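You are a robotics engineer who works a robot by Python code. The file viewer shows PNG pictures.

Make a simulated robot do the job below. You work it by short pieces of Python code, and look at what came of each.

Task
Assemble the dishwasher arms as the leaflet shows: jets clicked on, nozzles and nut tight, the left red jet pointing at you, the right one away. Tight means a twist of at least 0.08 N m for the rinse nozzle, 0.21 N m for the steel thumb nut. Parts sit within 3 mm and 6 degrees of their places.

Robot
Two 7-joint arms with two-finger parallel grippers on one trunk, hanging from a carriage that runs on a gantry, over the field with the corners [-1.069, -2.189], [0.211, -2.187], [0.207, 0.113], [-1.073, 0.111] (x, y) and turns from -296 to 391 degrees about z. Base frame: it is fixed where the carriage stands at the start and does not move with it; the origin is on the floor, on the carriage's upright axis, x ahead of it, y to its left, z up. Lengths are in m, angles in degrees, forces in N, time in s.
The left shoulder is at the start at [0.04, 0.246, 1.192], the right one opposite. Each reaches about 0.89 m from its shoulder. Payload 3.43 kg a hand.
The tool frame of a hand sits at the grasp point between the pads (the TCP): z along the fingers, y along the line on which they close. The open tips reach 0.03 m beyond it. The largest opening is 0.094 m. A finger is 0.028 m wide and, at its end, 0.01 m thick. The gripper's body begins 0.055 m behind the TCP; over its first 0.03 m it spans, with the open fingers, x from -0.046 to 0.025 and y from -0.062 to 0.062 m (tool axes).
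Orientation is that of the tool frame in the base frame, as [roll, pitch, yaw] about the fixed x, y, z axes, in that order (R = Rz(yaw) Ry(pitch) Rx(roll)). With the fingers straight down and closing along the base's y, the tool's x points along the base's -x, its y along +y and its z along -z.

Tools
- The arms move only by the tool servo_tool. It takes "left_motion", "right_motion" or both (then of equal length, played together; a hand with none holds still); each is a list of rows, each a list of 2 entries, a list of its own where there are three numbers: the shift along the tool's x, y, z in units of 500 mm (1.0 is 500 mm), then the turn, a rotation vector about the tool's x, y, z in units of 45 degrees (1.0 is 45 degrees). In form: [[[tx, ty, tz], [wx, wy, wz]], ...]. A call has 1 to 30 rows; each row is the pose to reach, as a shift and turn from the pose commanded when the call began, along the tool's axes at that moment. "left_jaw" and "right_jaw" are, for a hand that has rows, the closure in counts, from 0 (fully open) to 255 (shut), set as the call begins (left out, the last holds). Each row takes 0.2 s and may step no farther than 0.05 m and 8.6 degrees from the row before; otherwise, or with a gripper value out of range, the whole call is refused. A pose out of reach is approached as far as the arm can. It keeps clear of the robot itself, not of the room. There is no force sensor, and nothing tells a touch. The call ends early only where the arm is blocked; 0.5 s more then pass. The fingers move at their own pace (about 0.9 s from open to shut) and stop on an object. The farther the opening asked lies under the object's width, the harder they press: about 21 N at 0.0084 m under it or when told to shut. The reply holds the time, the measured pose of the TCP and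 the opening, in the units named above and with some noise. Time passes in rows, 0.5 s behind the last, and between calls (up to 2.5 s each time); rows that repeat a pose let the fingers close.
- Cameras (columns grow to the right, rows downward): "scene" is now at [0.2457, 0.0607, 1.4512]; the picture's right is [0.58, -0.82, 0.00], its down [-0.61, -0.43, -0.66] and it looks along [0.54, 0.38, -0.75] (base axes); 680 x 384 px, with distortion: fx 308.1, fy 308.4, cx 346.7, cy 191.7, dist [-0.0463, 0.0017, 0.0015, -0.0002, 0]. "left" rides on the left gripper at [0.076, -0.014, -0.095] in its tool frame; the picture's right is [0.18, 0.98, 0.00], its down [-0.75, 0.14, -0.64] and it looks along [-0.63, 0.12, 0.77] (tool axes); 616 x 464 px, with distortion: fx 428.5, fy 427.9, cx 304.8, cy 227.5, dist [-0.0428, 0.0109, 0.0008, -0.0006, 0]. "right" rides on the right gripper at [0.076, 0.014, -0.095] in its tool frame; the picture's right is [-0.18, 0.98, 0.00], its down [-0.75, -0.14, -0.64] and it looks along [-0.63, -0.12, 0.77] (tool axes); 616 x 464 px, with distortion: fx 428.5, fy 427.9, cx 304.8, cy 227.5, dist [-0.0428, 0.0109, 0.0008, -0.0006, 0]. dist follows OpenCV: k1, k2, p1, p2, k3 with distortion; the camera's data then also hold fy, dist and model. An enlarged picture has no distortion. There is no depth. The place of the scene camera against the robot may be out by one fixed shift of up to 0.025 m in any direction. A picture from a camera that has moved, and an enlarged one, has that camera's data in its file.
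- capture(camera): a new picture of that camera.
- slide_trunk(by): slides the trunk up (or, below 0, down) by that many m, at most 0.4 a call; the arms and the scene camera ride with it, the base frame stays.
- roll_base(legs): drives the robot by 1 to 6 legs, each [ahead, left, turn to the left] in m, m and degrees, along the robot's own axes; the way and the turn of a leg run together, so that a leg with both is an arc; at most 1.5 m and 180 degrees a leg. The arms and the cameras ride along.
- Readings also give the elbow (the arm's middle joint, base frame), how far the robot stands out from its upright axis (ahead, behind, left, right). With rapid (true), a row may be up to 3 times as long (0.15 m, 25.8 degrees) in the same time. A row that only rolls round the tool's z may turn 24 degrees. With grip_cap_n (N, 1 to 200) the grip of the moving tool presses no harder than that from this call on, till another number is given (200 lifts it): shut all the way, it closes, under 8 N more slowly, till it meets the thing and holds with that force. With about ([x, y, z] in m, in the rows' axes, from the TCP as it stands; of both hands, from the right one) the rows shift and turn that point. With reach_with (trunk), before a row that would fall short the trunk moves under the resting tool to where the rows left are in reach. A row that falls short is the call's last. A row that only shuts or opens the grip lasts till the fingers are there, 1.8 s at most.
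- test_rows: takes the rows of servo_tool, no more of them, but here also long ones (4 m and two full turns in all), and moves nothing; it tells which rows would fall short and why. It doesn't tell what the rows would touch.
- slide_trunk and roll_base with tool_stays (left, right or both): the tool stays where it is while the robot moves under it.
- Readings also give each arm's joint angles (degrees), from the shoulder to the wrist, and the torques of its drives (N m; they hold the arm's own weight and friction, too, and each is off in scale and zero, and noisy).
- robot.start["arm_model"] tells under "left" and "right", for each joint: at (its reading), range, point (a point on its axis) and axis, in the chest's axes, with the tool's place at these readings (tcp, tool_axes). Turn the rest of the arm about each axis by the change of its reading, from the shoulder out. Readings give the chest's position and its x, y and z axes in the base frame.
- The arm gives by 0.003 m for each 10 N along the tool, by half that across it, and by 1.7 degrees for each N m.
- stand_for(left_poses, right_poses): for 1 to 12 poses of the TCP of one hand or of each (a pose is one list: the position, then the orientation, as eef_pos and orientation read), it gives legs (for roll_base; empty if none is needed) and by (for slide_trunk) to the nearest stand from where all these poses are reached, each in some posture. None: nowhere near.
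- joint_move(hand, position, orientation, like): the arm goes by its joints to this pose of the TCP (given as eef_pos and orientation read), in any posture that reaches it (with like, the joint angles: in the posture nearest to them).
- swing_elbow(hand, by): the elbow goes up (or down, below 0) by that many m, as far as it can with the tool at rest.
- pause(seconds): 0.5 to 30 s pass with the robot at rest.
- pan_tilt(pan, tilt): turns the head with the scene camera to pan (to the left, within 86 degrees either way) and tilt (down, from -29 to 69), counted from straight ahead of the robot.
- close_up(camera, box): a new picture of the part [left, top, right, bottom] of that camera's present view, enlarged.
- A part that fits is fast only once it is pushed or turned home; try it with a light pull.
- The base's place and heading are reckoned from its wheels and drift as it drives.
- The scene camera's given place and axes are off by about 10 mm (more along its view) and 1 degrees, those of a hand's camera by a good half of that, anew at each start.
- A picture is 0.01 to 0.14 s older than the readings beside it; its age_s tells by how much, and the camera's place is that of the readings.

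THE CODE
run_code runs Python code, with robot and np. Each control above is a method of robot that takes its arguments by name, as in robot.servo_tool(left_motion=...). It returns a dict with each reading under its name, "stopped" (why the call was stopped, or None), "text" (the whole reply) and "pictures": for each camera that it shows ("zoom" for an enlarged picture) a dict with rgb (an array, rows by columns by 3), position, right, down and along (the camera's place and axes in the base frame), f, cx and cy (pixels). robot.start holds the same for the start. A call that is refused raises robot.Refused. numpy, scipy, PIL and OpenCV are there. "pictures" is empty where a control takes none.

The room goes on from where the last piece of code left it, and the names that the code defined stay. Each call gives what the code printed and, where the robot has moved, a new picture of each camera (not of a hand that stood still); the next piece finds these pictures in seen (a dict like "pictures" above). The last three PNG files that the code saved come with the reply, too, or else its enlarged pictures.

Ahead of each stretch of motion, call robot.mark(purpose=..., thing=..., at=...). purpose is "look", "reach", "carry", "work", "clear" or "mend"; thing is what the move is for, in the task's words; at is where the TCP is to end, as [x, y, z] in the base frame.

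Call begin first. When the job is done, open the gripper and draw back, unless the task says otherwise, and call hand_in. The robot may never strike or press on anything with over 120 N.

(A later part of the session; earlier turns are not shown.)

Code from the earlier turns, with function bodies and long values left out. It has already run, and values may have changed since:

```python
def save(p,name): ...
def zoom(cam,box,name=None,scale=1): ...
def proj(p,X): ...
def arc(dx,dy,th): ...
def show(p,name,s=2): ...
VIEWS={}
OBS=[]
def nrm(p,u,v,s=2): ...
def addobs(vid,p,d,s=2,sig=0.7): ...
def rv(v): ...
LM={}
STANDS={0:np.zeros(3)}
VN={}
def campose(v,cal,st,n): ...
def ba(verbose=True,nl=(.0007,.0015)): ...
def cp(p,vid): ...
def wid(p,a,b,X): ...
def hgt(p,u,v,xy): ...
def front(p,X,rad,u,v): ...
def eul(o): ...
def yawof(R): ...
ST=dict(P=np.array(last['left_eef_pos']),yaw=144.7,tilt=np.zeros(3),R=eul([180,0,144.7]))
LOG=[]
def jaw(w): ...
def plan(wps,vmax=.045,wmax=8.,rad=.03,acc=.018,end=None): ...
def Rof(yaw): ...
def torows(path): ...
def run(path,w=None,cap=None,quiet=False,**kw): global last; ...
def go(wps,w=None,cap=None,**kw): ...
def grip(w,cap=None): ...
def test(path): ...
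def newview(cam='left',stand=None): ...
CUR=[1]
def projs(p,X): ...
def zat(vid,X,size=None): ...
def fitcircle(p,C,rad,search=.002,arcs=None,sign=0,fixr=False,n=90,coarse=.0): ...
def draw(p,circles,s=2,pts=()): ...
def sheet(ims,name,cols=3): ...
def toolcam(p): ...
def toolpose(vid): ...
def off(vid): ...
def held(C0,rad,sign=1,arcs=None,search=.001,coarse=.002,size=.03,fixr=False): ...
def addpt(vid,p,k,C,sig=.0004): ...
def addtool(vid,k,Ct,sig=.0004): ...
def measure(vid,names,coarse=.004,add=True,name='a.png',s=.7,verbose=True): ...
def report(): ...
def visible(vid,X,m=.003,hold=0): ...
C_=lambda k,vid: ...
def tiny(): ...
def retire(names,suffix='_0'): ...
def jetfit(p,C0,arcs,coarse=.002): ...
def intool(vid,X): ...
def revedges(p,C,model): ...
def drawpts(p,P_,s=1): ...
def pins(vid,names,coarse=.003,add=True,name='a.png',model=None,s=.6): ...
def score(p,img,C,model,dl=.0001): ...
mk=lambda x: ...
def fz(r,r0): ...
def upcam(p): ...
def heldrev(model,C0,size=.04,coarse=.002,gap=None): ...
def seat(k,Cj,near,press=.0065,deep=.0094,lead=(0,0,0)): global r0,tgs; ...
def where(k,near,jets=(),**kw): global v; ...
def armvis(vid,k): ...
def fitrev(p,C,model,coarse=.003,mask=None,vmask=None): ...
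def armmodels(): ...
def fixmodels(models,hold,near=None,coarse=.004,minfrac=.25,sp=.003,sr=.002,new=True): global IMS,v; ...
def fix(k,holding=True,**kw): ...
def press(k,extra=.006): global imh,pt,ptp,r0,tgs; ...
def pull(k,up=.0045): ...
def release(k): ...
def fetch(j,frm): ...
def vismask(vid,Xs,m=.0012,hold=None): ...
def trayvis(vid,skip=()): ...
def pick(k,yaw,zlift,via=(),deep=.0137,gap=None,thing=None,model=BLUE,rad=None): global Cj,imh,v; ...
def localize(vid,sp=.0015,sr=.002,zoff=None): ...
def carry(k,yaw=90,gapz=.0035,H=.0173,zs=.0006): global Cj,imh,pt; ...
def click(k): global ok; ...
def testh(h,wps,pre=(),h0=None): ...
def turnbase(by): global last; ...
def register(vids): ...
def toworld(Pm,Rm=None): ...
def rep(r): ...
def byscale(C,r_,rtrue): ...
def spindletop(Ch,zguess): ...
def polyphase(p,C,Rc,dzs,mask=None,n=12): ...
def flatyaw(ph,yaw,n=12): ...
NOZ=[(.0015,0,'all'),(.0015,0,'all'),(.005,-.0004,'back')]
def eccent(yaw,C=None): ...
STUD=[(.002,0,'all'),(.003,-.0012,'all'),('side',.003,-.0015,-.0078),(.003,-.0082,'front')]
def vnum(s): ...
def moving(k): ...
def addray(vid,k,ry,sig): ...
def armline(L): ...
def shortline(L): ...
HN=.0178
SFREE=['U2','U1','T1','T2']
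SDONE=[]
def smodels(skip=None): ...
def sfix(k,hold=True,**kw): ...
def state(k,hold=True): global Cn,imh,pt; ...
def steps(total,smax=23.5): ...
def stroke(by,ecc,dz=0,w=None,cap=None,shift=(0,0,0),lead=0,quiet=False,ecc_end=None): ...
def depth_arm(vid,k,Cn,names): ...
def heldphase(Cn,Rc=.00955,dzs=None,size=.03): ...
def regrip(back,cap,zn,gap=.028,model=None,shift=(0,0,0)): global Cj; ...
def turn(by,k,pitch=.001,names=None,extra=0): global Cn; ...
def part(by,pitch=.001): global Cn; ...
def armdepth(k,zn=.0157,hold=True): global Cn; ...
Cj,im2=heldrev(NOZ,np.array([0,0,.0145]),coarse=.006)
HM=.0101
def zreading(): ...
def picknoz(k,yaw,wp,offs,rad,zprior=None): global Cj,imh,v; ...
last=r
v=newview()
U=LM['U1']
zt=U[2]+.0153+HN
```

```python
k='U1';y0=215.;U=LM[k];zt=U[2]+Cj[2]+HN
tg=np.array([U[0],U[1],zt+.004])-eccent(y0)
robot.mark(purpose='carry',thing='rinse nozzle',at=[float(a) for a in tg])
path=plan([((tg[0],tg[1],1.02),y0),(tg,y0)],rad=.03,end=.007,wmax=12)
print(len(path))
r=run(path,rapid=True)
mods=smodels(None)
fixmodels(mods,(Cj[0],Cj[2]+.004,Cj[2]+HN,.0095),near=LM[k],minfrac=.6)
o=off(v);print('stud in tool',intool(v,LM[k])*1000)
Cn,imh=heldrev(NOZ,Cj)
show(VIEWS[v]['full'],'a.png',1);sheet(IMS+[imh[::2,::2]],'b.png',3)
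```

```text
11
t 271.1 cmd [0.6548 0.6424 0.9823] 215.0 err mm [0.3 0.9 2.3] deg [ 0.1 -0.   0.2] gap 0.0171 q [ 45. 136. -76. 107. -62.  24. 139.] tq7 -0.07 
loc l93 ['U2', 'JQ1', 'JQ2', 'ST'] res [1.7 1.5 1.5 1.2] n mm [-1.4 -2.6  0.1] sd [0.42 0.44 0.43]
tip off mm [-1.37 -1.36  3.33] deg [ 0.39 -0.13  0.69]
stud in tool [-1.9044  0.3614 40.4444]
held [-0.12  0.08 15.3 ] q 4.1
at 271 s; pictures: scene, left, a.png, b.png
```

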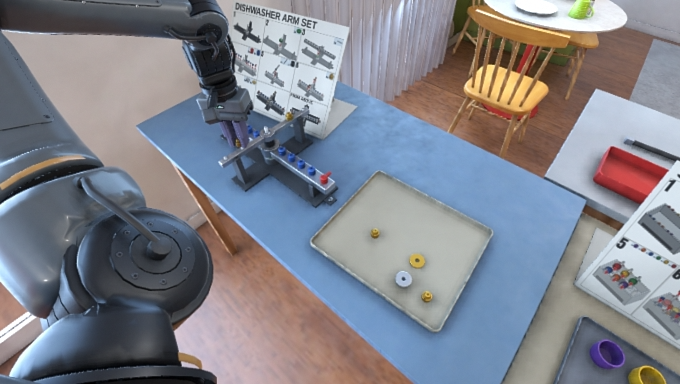

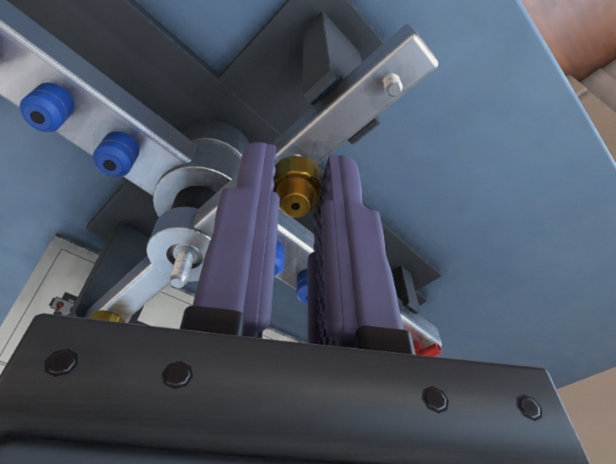

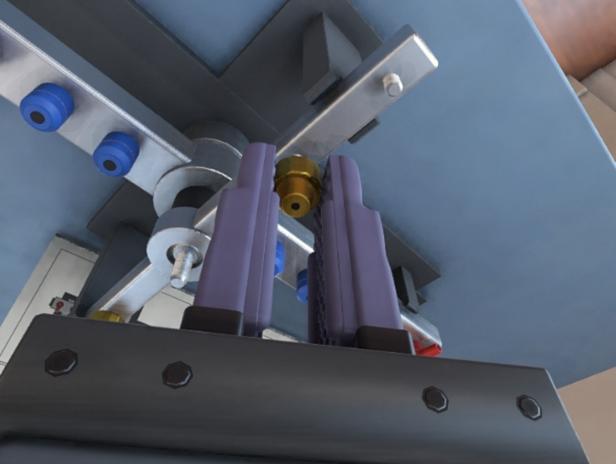

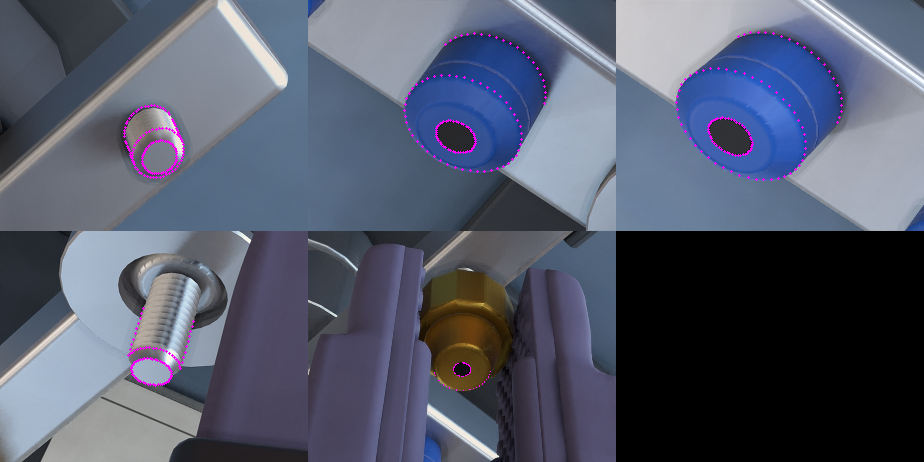

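```python
def armfix(k,names):
    keep=list(OBS);n0=VN[v].copy();OBS[:]=[o_ for o_ in OBS if o_[0]!=v or o_[1] in names]
    localize(v,sp=.003,sr=.003);pt=intool(v,LM[k]);OBS[:]=keep;VN[v]=n0;print(names,np.round(pt*1000,2));return pt
armfix('U1',['U2','ST']);armfix('U1',['JQ1','JQ2','ST']);armfix('U1',['JQ1','JQ2','U2'])
p=zat(v,LM[k]+[0,0,.002],.04)
X,_=revedges(p,LM[k],STUD);print(STUD)
save(drawpts(p,LM[k]+X,1.5),'a.png')
```

```text
loc l93 ['U2', 'ST'] res [0.5 0.5] n mm [-1.6 -2.3  0.6] sd [0.51 0.5  0.56]
['U2', 'ST'] [-2.18  0.48 40.71]
loc l93 ['JQ1', 'JQ2', 'ST'] res [0.7 0.2 0.5] n mm [-0.7 -0.3 -0.2] sd [0.55 0.68 0.48]
['JQ1', 'JQ2', 'ST'] [-0.47  0.18 39.81]
loc l93 ['U2', 'JQ1', 'JQ2'] res [0.7 1.4 0.9] n mm [-1.7 -2.3 -0.3] sd [0.61 0.62 0.65]
['JQ1', 'JQ2', 'U2'] [-1.85  0.26 40.11]
[(0.002, 0, 'all'), (0.003, -0.0012, 'all'), ('side', 0.003, -0.0015, -0.0078), (0.003, -0.0082, 'front')]
at 271 s; pictures: a.png
```

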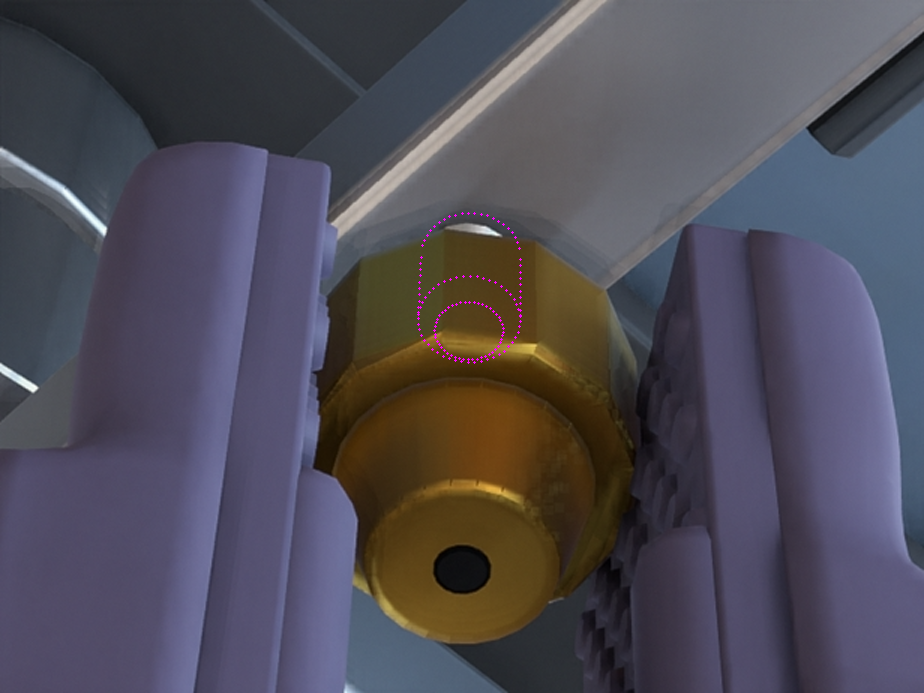

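```python
d=ST['R']@np.array([-.0021,.0003,.0053])
P0=ST['P'].copy()
r=run([(P0+d*[.8,.8,.4],y0),(P0+d*[1,1,.8],y0),(P0+d,y0)])
fixmodels(smodels(k),(Cj[0],Cj[2]+.004,Cj[2]+HN,.0095),near=LM[k],minfrac=.6)
o=off(v);print('stud in tool',intool(v,LM[k])*1000)
armfix('U1',['U2','ST']);armfix('U1',['JQ1','JQ2','ST']);sheet(IMS,'b.png',3)
```

```text
t 271.9 cmd [0.6563 0.6439 0.977 ] 215.0 err mm [-1.6  0.1  2.8] deg [0.2 0.  0.1] gap 0.0171 q [ 45. 136. -76. 106. -61.  23. 139.] tq7 -0.03 
loc l94 ['U2', 'JQ1', 'JQ2', 'ST'] res [1.8 1.5 1.6 1.7] n mm [-1.6 -2.3  1.2] sd [0.41 0.47 0.43]
tip off mm [-1.78 -1.66  3.24] deg [ 0.4  -0.1   0.67]
stud in tool [-0.3462  0.1126 35.0469]
loc l94 ['U2', 'ST'] res [0.5 0.5] n mm [-1.8 -2.   1.8] sd [0.5  0.49 0.56]
['U2', 'ST'] [-0.65  0.26 35.35]
loc l94 ['JQ1', 'JQ2', 'ST'] res [0.7 0.3 0.3] n mm [-0.7 -0.1  1. ] sd [0.53 0.64 0.46]
['JQ1', 'JQ2', 'ST'] [ 1.18 -0.04 34.39]
at 272 s; pictures: scene, left, b.png
```

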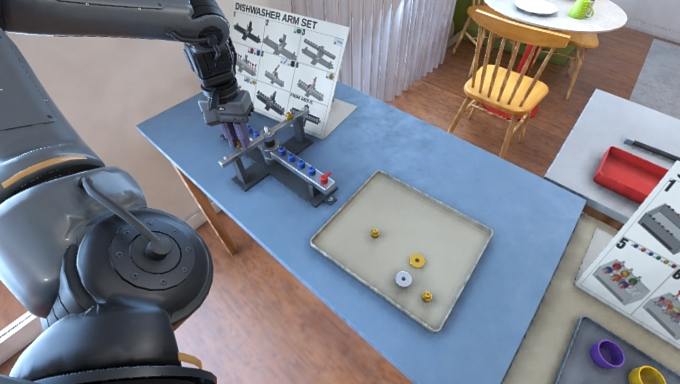

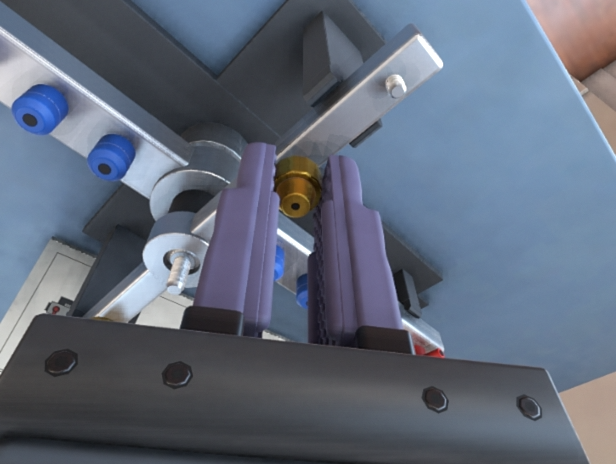

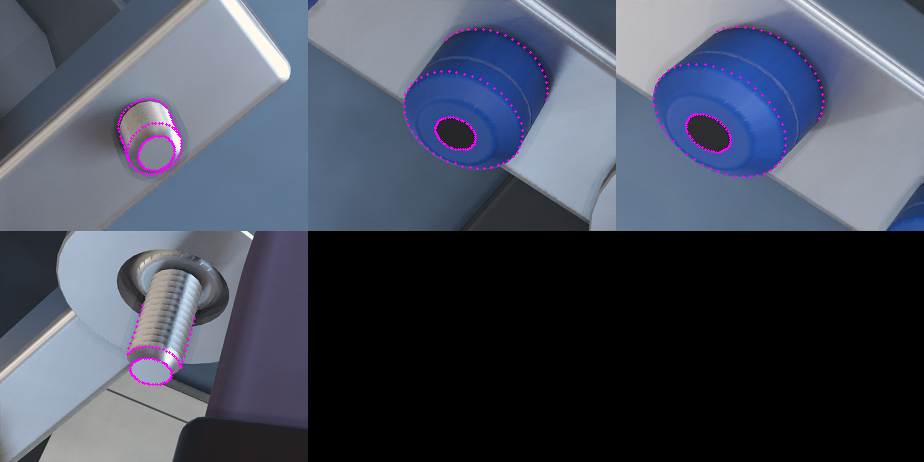

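```python
d=ST['R']@np.array([-.0007,.00015,.0073]);P0=ST['P'].copy()
r=run([(P0+d*[1,1,.2],y0),(P0+d*[1,1,.5],y0),(P0+d*[1,1,.8],y0),(P0+d,y0)])
def depthat(k,names,zn=None):
    global Cn,imh
    Cn,imh=heldrev(NOZ,np.array([0,0,zn or Cj[2]]),coarse=.004)
    import io,contextlib
    with contextlib.redirect_stdout(io.StringIO()):
        fixmodels(smodels(k),(Cn[0],Cn[2]+.004,Cn[2]+HN,.0095),near=LM[k],minfrac=.6)
    print('all:',np.round(intool(v,LM[k])*1000,2))
    return depth_arm(v,k,Cn,names)
depthat(k,['U2','ST']);sheet(IMS+[imh[::2,::2]],'b.png',3)
```

```text
t 272.9 cmd [0.6568 0.6444 0.9697] 215.0 err mm [-1.7  1.5  2.6] deg [ 0.1 -0.   0.1] gap 0.0168 q [ 45. 136. -77. 106. -60.  23. 139.] tq7 0.05 
held [-0.06  0.1  15.3 ] q 3.4
all: [ 0.64 -0.22 27.99]
loc l95 ['U2', 'ST'] res [0.5 0.5] n mm [ 0.4 -2.  -0.2] sd [0.49 0.48 0.56]
l95 [ 0.5268 -0.1272 28.2428] nozzle z 14.53 depth 4.09 dy 0.14
at 273 s; pictures: scene, left, b.png
```

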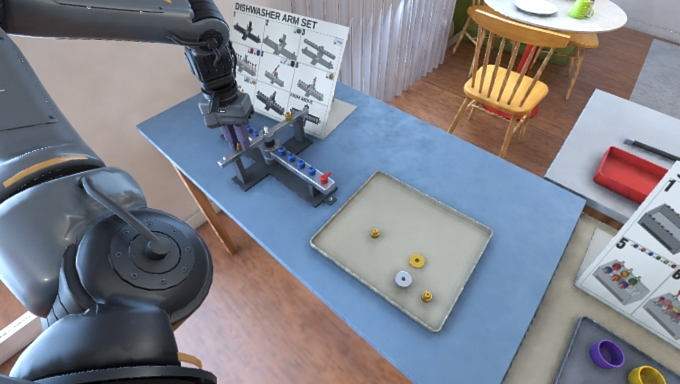

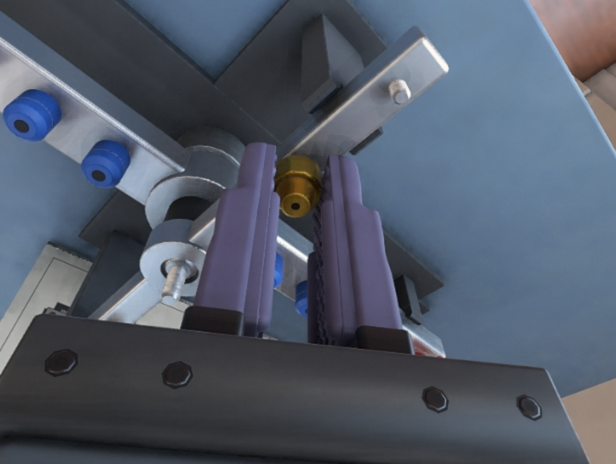

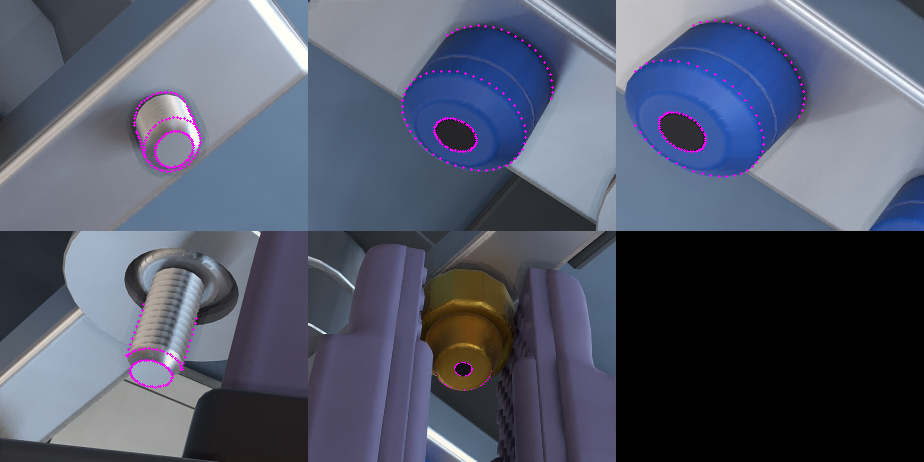

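```python
robot.mark(purpose='work',thing='rinse nozzle',at=[float(a) for a in ST['P']-[0,0,.003]])
r=stroke(-330,Cj*[1,0,1],dz=-.0009-.0006)
depthat(k,['U2','ST']);sheet(IMS+[imh[::2,::2]],'b.png',3)
```

```text
t 276.3 cmd [0.6568 0.6444 0.9682] -115.0 err mm [-0.3  1.4  3.9] deg [-0.   0.1  0.4] gap 0.0168 q [ -12.  144.  -85.  110.   12.   33. -161.] tq7 -0.09 
held [-0.26  0.1  15.3 ] q 3.56
all: [ 0.92 -0.2  26.71]
loc l96 ['U2', 'ST'] res [0.8 0.8] n mm [ 0.4 -3.  -0.2] sd [0.95 0.45 0.44]
l96 [ 0.4535 -0.0045 27.1171] nozzle z 14.37 depth 5.05 dy -0.00
at 276 s; pictures: scene, left, b.png
```

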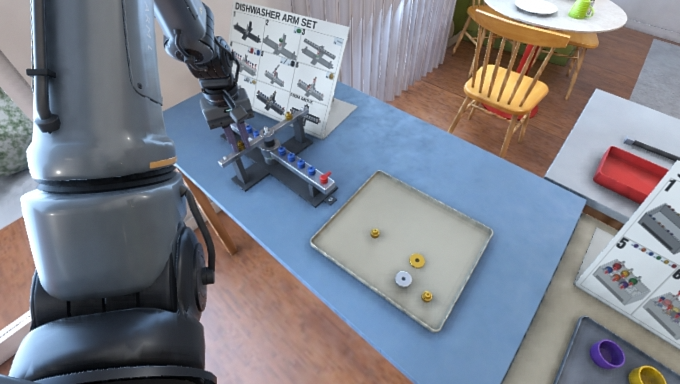

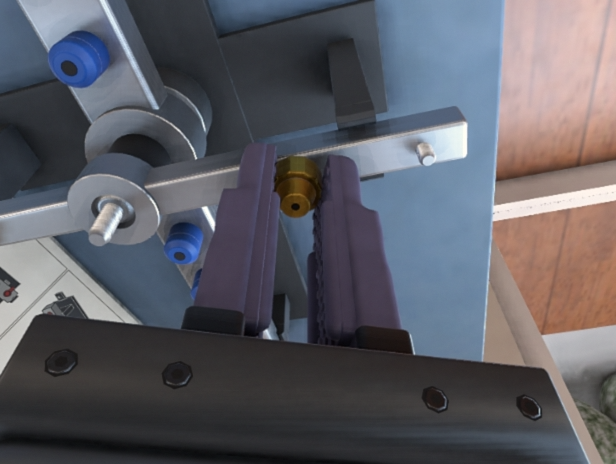

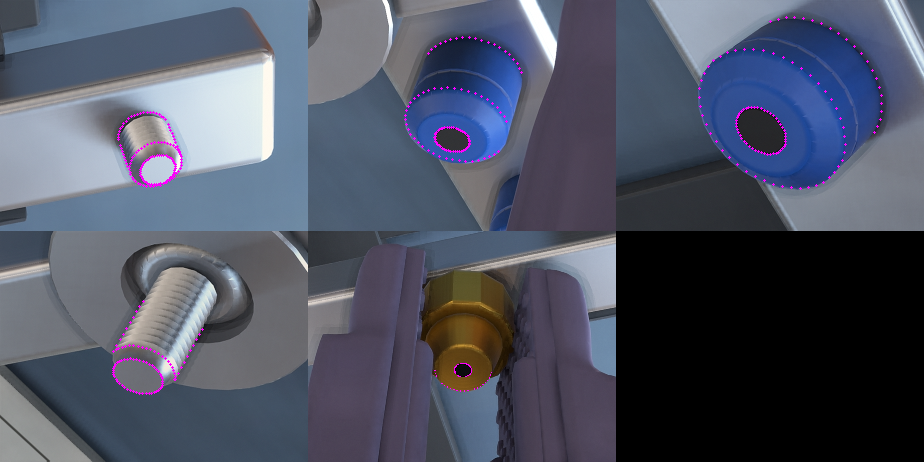

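```python
regrip(330,200,.0148)
depthat(k,['U2','ST']);sheet(IMS+[imh[::2,::2]],'b.png',3)
```

```text
held [-0.66  0.66 14.8 ] q 3.34
t 282.7 cmd [0.6565 0.6448 0.9682] 215.0 err mm [-0.4  0.2  1.9] deg [0.3 0.1 0.1] gap 0.0178 q [ 45. 135. -78. 106. -60.  22. 139.] tq7 -0.04 
held [-1.58  0.3  14.8 ] q 3.41
held [-1.58  0.3  14.8 ] q 3.39
all: [ 0.58 -0.21 24.64]
loc l97 ['U2', 'ST'] res [0.4 0.5] n mm [-1.1 -2.7 -0.1] sd [0.46 0.47 0.54]
l97 [ 0.4433 -0.1302 24.796 ] nozzle z 12.21 depth 5.22 dy 0.13
at 283 s; pictures: scene, left, b.png
```

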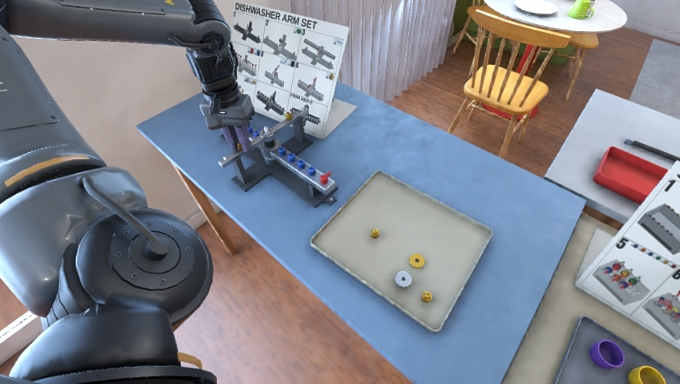

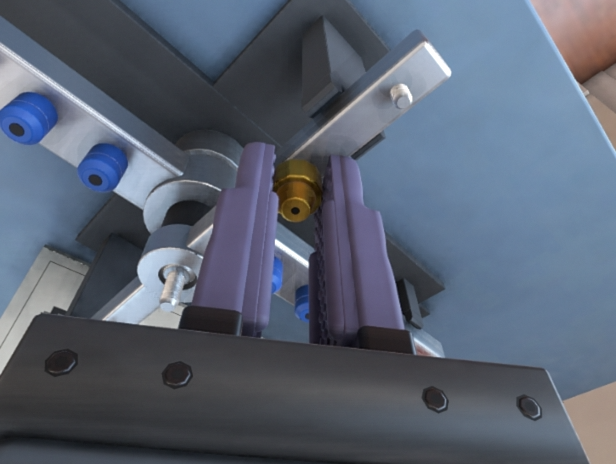

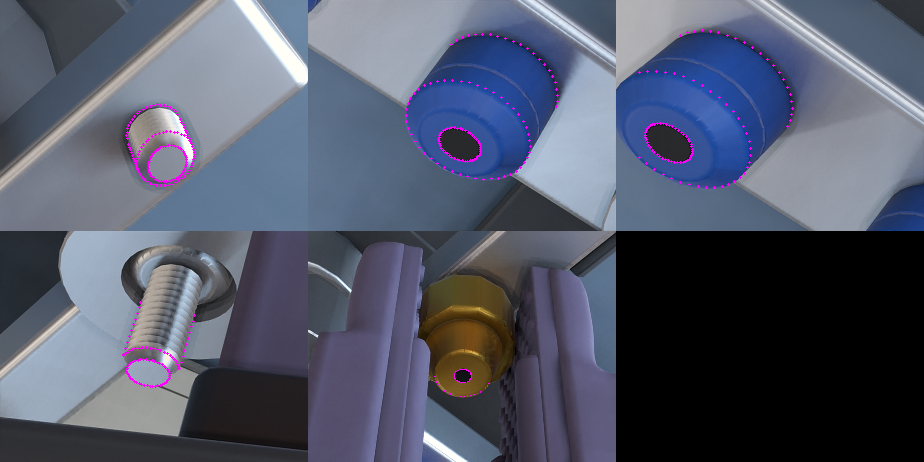

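```python
Cj=np.array([-.0001,0,.013])
r=stroke(-330,Cj*[1,0,1],dz=-.0009)
depthat(k,['U2','ST']);sheet(IMS+[imh[::2,::2]],'b.png',3)
```

```text
t 286.1 cmd [0.6566 0.6448 0.9673] -115.0 err mm [-0.7  1.9  2.1] deg [ 0.  -0.2  0.2] gap 0.0177 q [ -13.  144.  -85.  110.   12.   33. -160.] tq7 -0.04 
held [-0.22  0.02 13.  ] q 3.7
all: [ 0.59 -0.19 23.64]
loc l98 ['U2', 'ST'] res [0.8 0.8] n mm [ 0.7 -2.1  1. ] sd [1.03 0.46 0.47]
l98 [ 0.1114  0.0014 24.0166] nozzle z 12.58 depth 6.36 dy -0.03
at 286 s; pictures: scene, left, b.png
```

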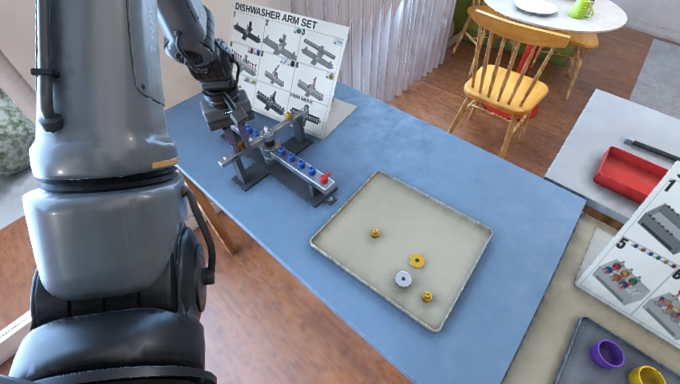

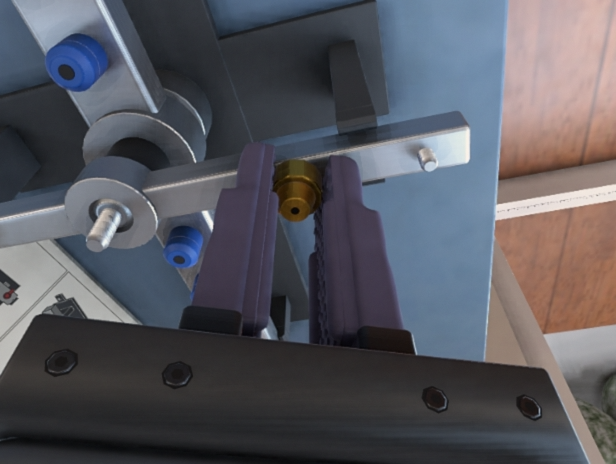

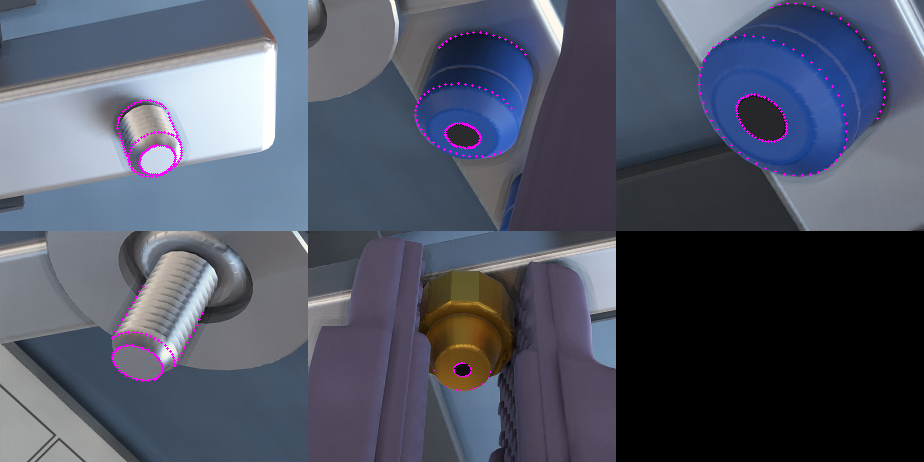

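```python
regrip(330,200,.0135,shift=(0,0,.001))
depthat(k,['U2','ST'])
```

```text
held [ 0.38 -0.66 13.5 ] q 3.87
t 291.4 cmd [0.6569 0.6443 0.9683] 215.0 err mm [-1.8  0.3  3.2] deg [ 0.3 -0.3  0.3] gap 0.0179 q [ 45. 136. -78. 107. -60.  23. 140.] tq7 -0.06 
held [ 0.7  -0.02 13.5 ] q 3.65
held [ 0.7  -0.02 13.5 ] q 3.67
all: [ 0.52 -0.05 25.49]
loc l99 ['U2', 'ST'] res [0.4 0.5] n mm [-0.5 -3.1 -0.2] sd [0.48 0.48 0.55]
l99 [ 0.385   0.0271 25.6447] nozzle z 13.91 depth 6.06 dy -0.00
at 291 s; pictures: scene, left, 993_zoom.png, 994_zoom.png, 995_zoom.png
```

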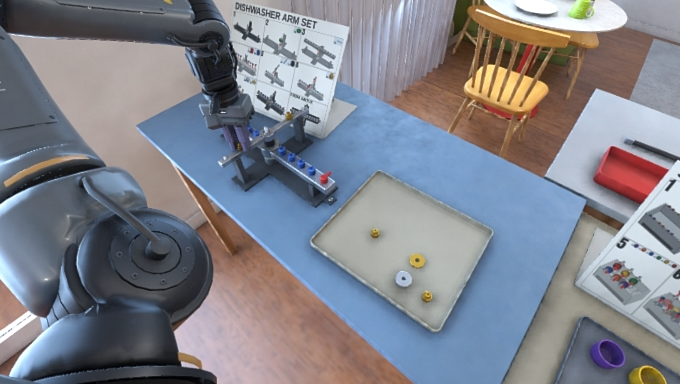

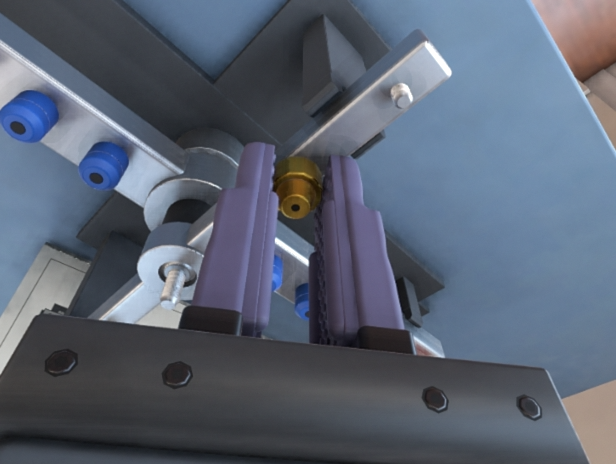

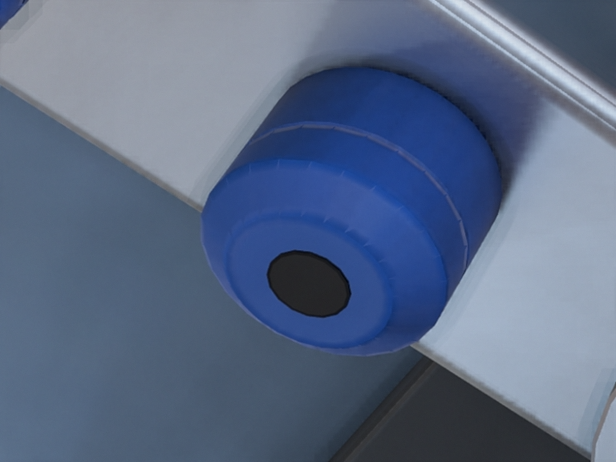

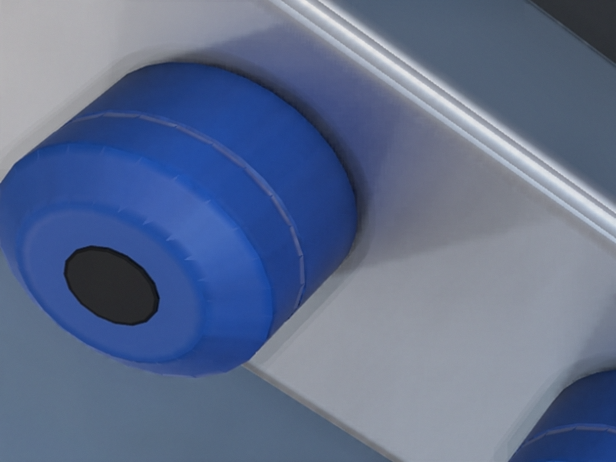

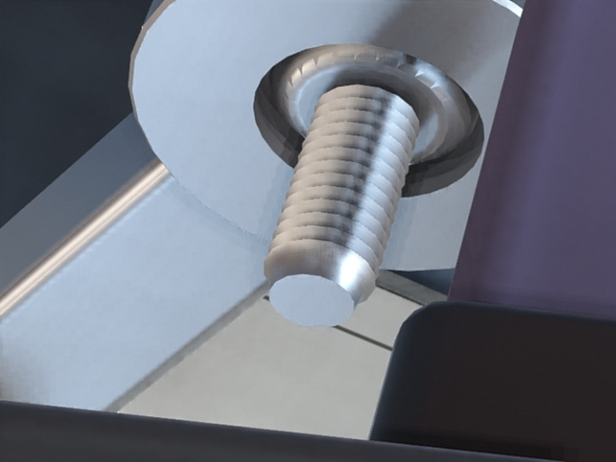

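```python
Cj=np.array([0,0,.0144])
p0=heldphase(Cj);print('phase before',p0[0],p0[1])
r,ph=part(280)
depthat(k,['U2','ST']);sheet([p0[2],ph[2]],'a.png')
```

```text
phase before 16.0 1.0749741519550353
held [-0.02  0.02 14.4 ] q 4.53
yaw -65 tq -0.1 gap 0.0179 phase 23.0 yawerr 0.16
held [-0.02  0.02 14.4 ] q 3.71
all: [ 0.16  1.26 25.03]
loc l100 ['ST'] res [0.] n mm [-1.2 -0.4 -0.5] sd [0.69 1.65 2.5 ]
l100 [ 1.2265  1.7471 25.2532] nozzle z 12.78 depth 5.33 dy -1.91
at 294 s; pictures: scene, left, a.png
```

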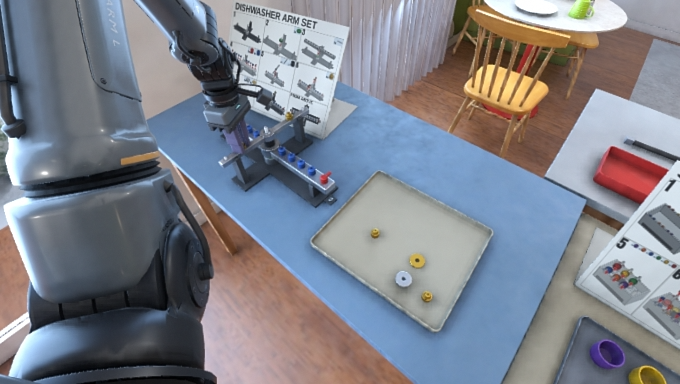

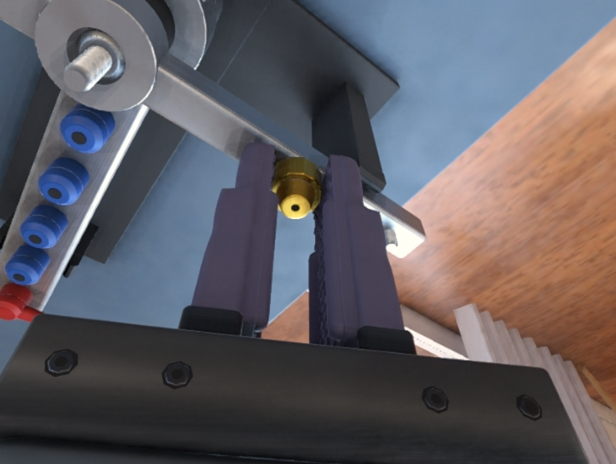

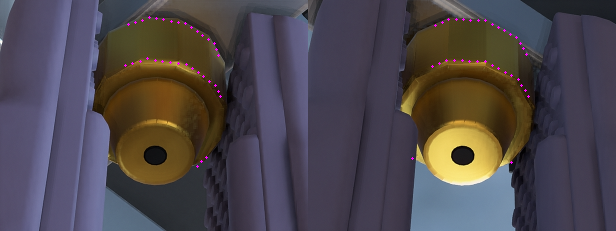

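```python
def nzpic():
    pf=toolcam(robot.capture(camera='left')['pictures']['left']);u=proj(pf,Cj+[0,0,.010]);w=103;h=w*.753
    return zoom('left',[int(u[0]-w/2),int(u[1]-h/2),int(u[0]+w/2),int(u[1]+h/2)])['rgb']
def bright(a,g=.6): return (255*(a/255.)**g).astype(np.uint8)
i0=nzpic()
r,ph=part(50);i1=nzpic()
depthat(k,['U2','ST']);sheet([bright(i0),bright(i1)],'a.png')
```

```text
held [-0.02  0.02 14.4 ] q 4.5
yaw -115 tq -0.05 gap 0.0179 phase 23.0 yawerr 0.16
held [-0.02  0.02 14.4 ] q 3.69
all: [ 0.13  0.24 24.97]
loc l101 ['U2', 'ST'] res [0.8 0.8] n mm [ 0.5 -2.  -0.1] sd [0.98 0.45 0.45]
l101 [-0.1392  0.2783 25.1368] nozzle z 14.55 depth 7.22 dy -0.24
at 295 s; pictures: scene, left, a.png
```

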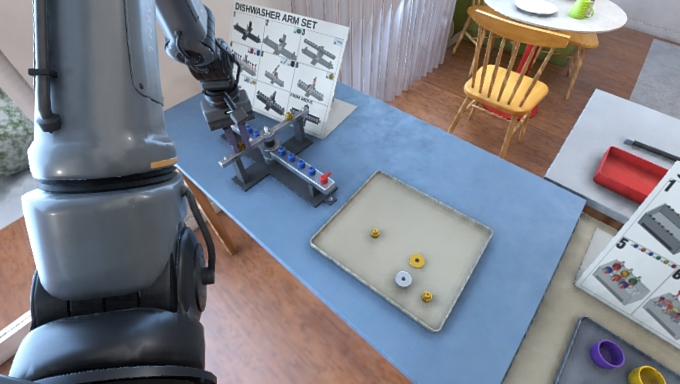

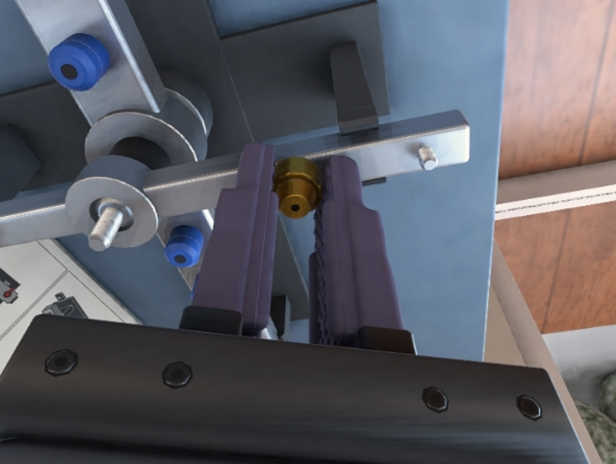

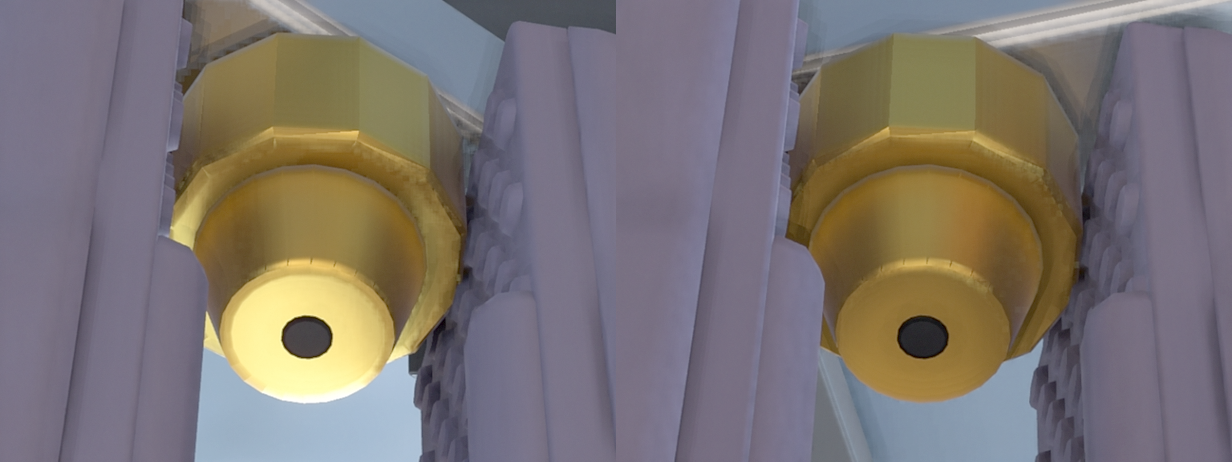

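```python
regrip(330,200,.0144,shift=(0,0,.0003))
i0=nzpic();Cj=np.array([0,0,Cj[2]-Cj[0]/.76*-1 if False else Cj[2]+Cj[0]/.76]);print(Cj)
r,ph=part(220);i1=nzpic()
sheet([bright(i0),bright(i1)],'a.png')
```

```text
held [ 0.14 -0.74 14.4 ] q 3.68
t 300.7 cmd [0.6572 0.6439 0.9677] 215.0 err mm [-0.4  1.4  1.8] deg [0.3 0.1 0.2] gap 0.017 q [ 45. 135. -78. 106. -60.  22. 140.] tq7 -0.01 
held [ 0.42  0.1  14.4 ] q 3.47
[0.    0.    0.015]
held [-1.54  0.14 14.95] q 3.68
yaw -5 tq -0.07 gap 0.0176 phase 1.5 yawerr 0.06
at 303 s; pictures: scene, left, a.png
```

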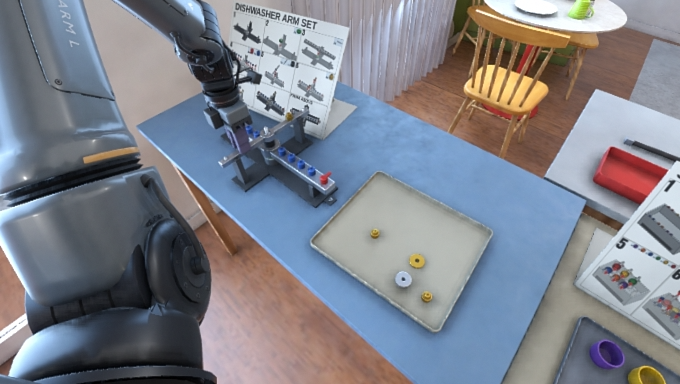

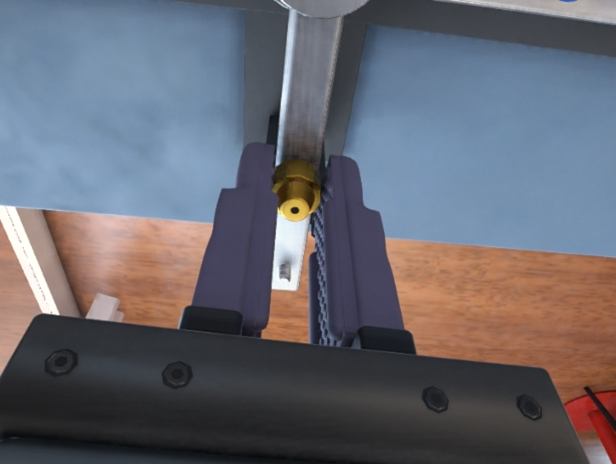

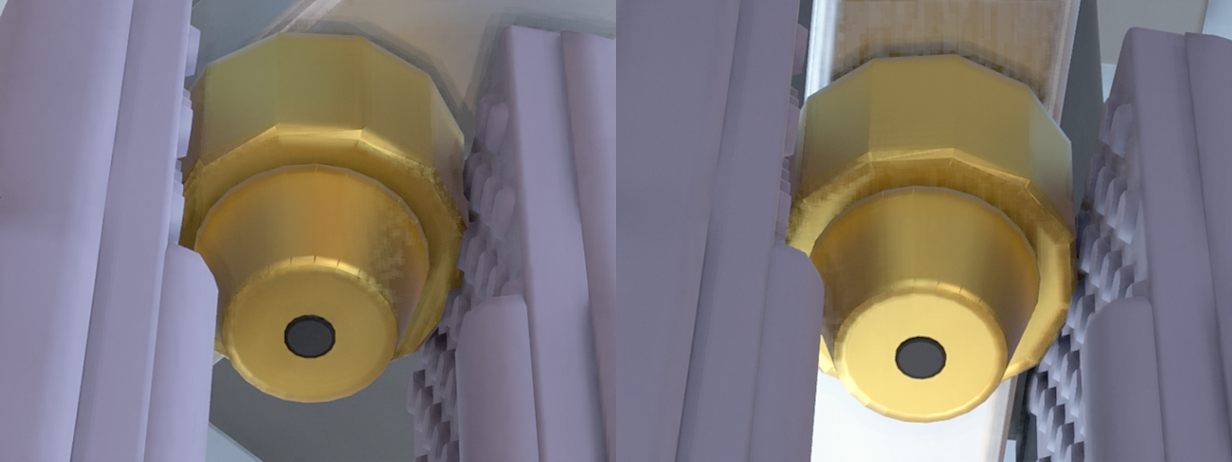

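```python
c=robot.capture(camera='left');print(c.keys());print(c['text'][:600])
for P_,y_,r_ in LOG[-45:]:
    print(r_['time'],round(P_[2],4),round(y_),r_['left_finger_gap'],r_['left_joint torques'][6],round(r_['left_joint angles'][6],1))
tiny()
```

```text
dict_keys(['stopped', 'text', 'taken', 'pictures'])
taken
214.1 0.9686 -77 0.0279 -0.02 -100.2
217.3 0.9686 223 0.0279 -0.01 137.8
218.6 0.9686 223 0.0181 -0.02 137.6
221.8 0.9674 -77 0.0181 -0.12 -101.2
222.6 0.9674 -77 0.0281 0.0 -101.2
225.9 0.9674 223 0.0281 -0.01 137.9
227.4 0.9674 223 0.0183 -0.02 137.8
230.8 0.9665 -107 0.017 -0.06 -124.8
231.7 0.9665 -107 0.0278 -0.09 -124.7
235.0 0.9665 223 0.0278 -0.06 137.5
236.0 0.9665 223 0.0185 -0.01 137.4
239.6 0.9656 -107 0.0185 -0.06 -124.9
240.3 0.9656 -107 0.0283 -0.06 -124.8
243.8 0.9656 223 0.0283 -0.03 138.2
245.1 0.9656 223 0.0178 -0.03 137.8
246.8 0.9653 113 0.018 -0.14 47.0
248.7 0.965 3 0.0175 -0.09 -37.6
250.6 0.9647 -107 0.0184 -0.13 -124.6
253.6 0.9647 -107 0.0282 0.04 -124.6
254.9 0.9667 -17 0.0282 0.0 -53.0
255.5 0.9667 -17 0.0179 -0.08 -53.4
256.3 0.9667 -47 0.0178 -0.26 -76.5
257.0 0.9667 -77 0.0173 -0.1 -100.5
257.8 0.9667 -107 0.0183 -0.16 -124.1
258.5 0.9667 -107 0.0318 -0.05 -124.5
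264.0 0.8745 75 0.0318 -0.07 62.4
265.1 0.8753 79 0.0171 -0.04 66.4
267.1 1.02 130 0.0171 -0.02 115.1
271.1 0.9823 215 0.0171 -0.07 139.1
271.9 0.977 215 0.0171 -0.03 139.1
272.9 0.9697 215 0.0168 0.05 139.1
276.3 0.9682 -115 0.0168 -0.09 -160.6
277.9 0.9682 -115 0.0279 -0.01 -160.7
281.5 0.9682 215 0.0279 0.02 139.5
282.7 0.9682 215 0.0178 -0.04 139.4
286.1 0.9673 -115 0.0177 -0.04 -160.5
286.8 0.9673 -115 0.0278 -0.03 -160.5
290.2 0.9683 215 0.0278 -0.11 139.8
291.4 0.9683 215 0.0179 -0.06 139.8
294.4 0.9675 -65 0.0179 -0.1 -116.0
295.3 0.9674 -115 0.0179 -0.05 -160.8
296.0 0.9674 -115 0.0278 0.01 -160.8
299.6 0.9677 215 0.0278 -0.07 139.3
300.7 0.9677 215 0.017 -0.01 139.6
303.3 0.9671 -5 0.0176 -0.07 -62.3
at 303 s; pictures: z.png
```

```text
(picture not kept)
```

```python
ims=[]
for by in (28,30):
    r=stroke(-by,np.zeros(3),dz=.0003);ims.append(bright(nzpic()))
sheet(ims,'a.png')
```

```text
t 304.0 cmd [0.6572 0.6439 0.9674] -33.0 err mm [-0.3  0.3  3.2] deg [0.4 0.  0.3] gap 0.0182 q [  2. 143. -82. 110.  -9.  33. -87.] tq7 -0.2 
t 305.0 cmd [0.6572 0.6439 0.9677] -63.0 err mm [-0.7  0.7  2.9] deg [ 0.  -0.   0.5] gap 0.0172 q [  -3.  143.  -83.  110.   -2.   33. -114.] tq7 -0.2
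at 305 s; pictures: scene, left, a.png
```

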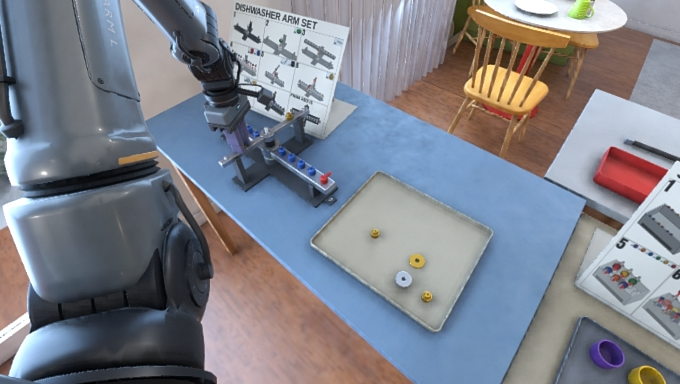

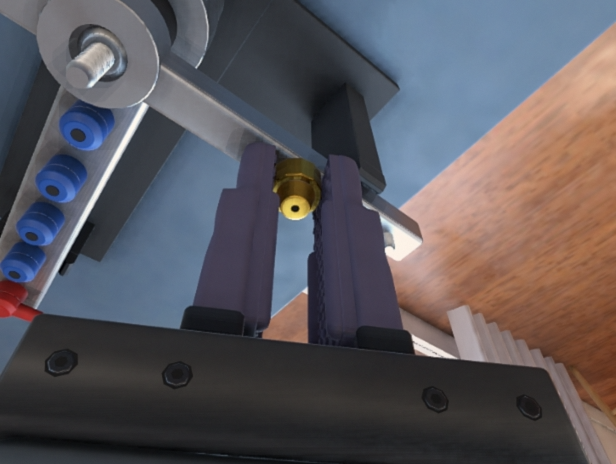

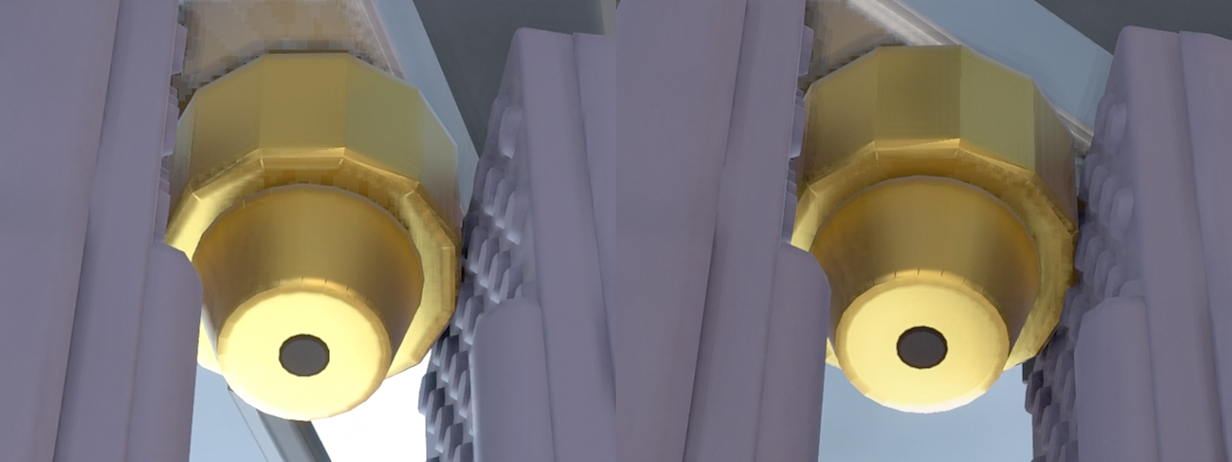

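```python
SFREE.remove('U1');SDONE.append('U1');LM['MU1']=LM['U1']+[0,0,HM]
robot.mark(purpose='clear',thing='rinse nozzle',at=[float(ST['P'][0]),float(ST['P'][1]),1.02])
grip(.032)
P=ST['P'].copy()
picknoz('N1',75.,[((P[0],P[1],1.02),ST['yaw']),((.715,.335,1.01),62.)],np.array([-.001,.0005,.0025]),[.02,.06,.045])
```

```text
t 305.8 cmd [0.6572 0.6439 0.9677] -63.0 err mm [-1.1  1.   2.4] deg [0.1 0.  0.2] gap 0.0325 q [  -3.  144.  -83.  110.   -2.   33. -114.] tq7 -0.02 
t 309.9 cmd [0.7245 0.2898 0.874 ] 75.0 err mm [-0.1  2.1  2.3] deg [ 0.3 -0.1 -0. ] gap 0.0325 q [-27. 112.   3. 124. -59.   3.  59.] tq7 0.0 
z readings [2.3723 1.5071]
loc l102 ['N1'] res [0.] n mm [-0.5 -0.2 -0.4] sd [0.31 0.44 0.49]
tip off mm [-0.42  1.41  2.19] deg [ 0.32 -0.09 -0.08]
top in tool [-0.9418 -0.3185 14.9881] phase 4.5 1.228536836386492 yaw 79.57781355427636
t 310.8 cmd [0.724  0.2892 0.874 ] 79.6 err mm [0.4 1.8 2.6] deg [ 0.2  0.1 -0. ] gap 0.0173 q [-27. 111.   3. 124. -59.   2.  64.] tq7 -0.14 
held [ 0.02  0.1  14.99] q 3.43
at 311 s; pictures: scene, left, a.png
```

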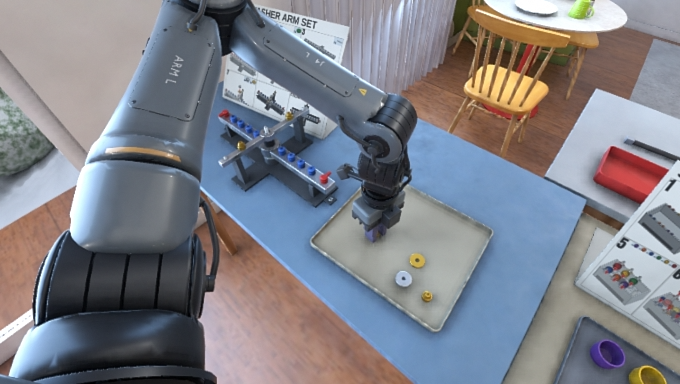

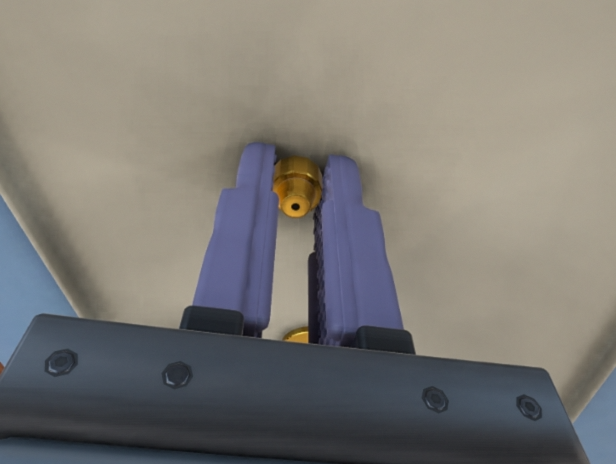

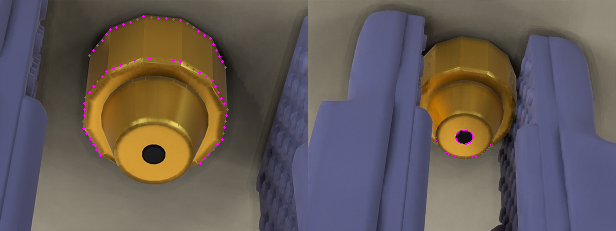

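```python
k='U2';U=LM[k];zt=U[2]+Cj[2]+HN
for y0,by in ((260,330),(245,330),(230,330),(200,330),(185,330),(170,330)):
    path=[((ST['P'][0],ST['P'][1],.97),ST['yaw']),((.69,.42,1.01),(ST['yaw']+y0)/2),((U[0],U[1],1.02),y0),((U[0],U[1],zt),y0),((U[0],U[1],zt-.005),y0-by/3),((U[0],U[1],zt-.005),y0-2*by/3),((U[0],U[1],zt-.005),y0-by)]
    print(y0);test(path)
tiny()
```

```text
260
left hand would fall short: row 3, 4 (row 3: joint 5, 7 at its end (1 is at the shoulder); short by 0.02 m and 8.0 degrees; another posture of the arm reaches the last pose; with reach_with the robot looks for a place from which the rows are in reach)
245
every row is in reach
230
every row is in reach
200
left hand would fall short: row 7 (row 7: joint 2, 7 at its end (1 is at the shoulder); short by 0.003 m and 16.0 degrees; another posture of the arm reaches the last pose; with reach_with the robot looks for a place from which the rows are in reach)
185
left hand would fall short: row 7 (row 7: joint 2, 7 at its end (1 is at the shoulder); short by 0.002 m and 34.0 degrees; another posture of the arm reaches the last pose; with reach_with the robot looks for a place from which the rows are in reach)
170
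left hand would fall short: row 7 (row 7: joint 2, 7 at its end (1 is at the shoulder); short by 0.002 m and 48.0 degrees; another posture of the arm reaches the last pose; with reach_with the robot looks for a place from which the rows are in reach)
at 311 s; pictures: scene, z.png
```

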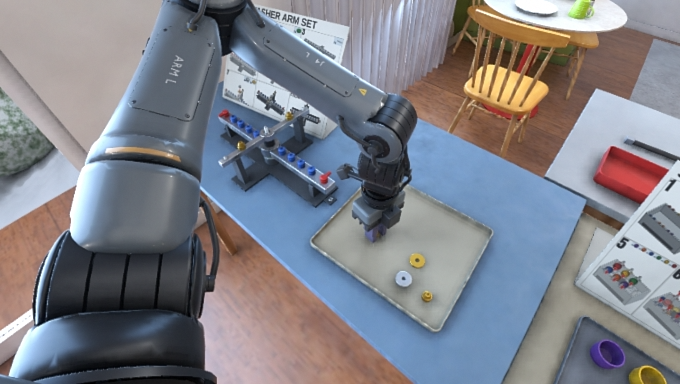

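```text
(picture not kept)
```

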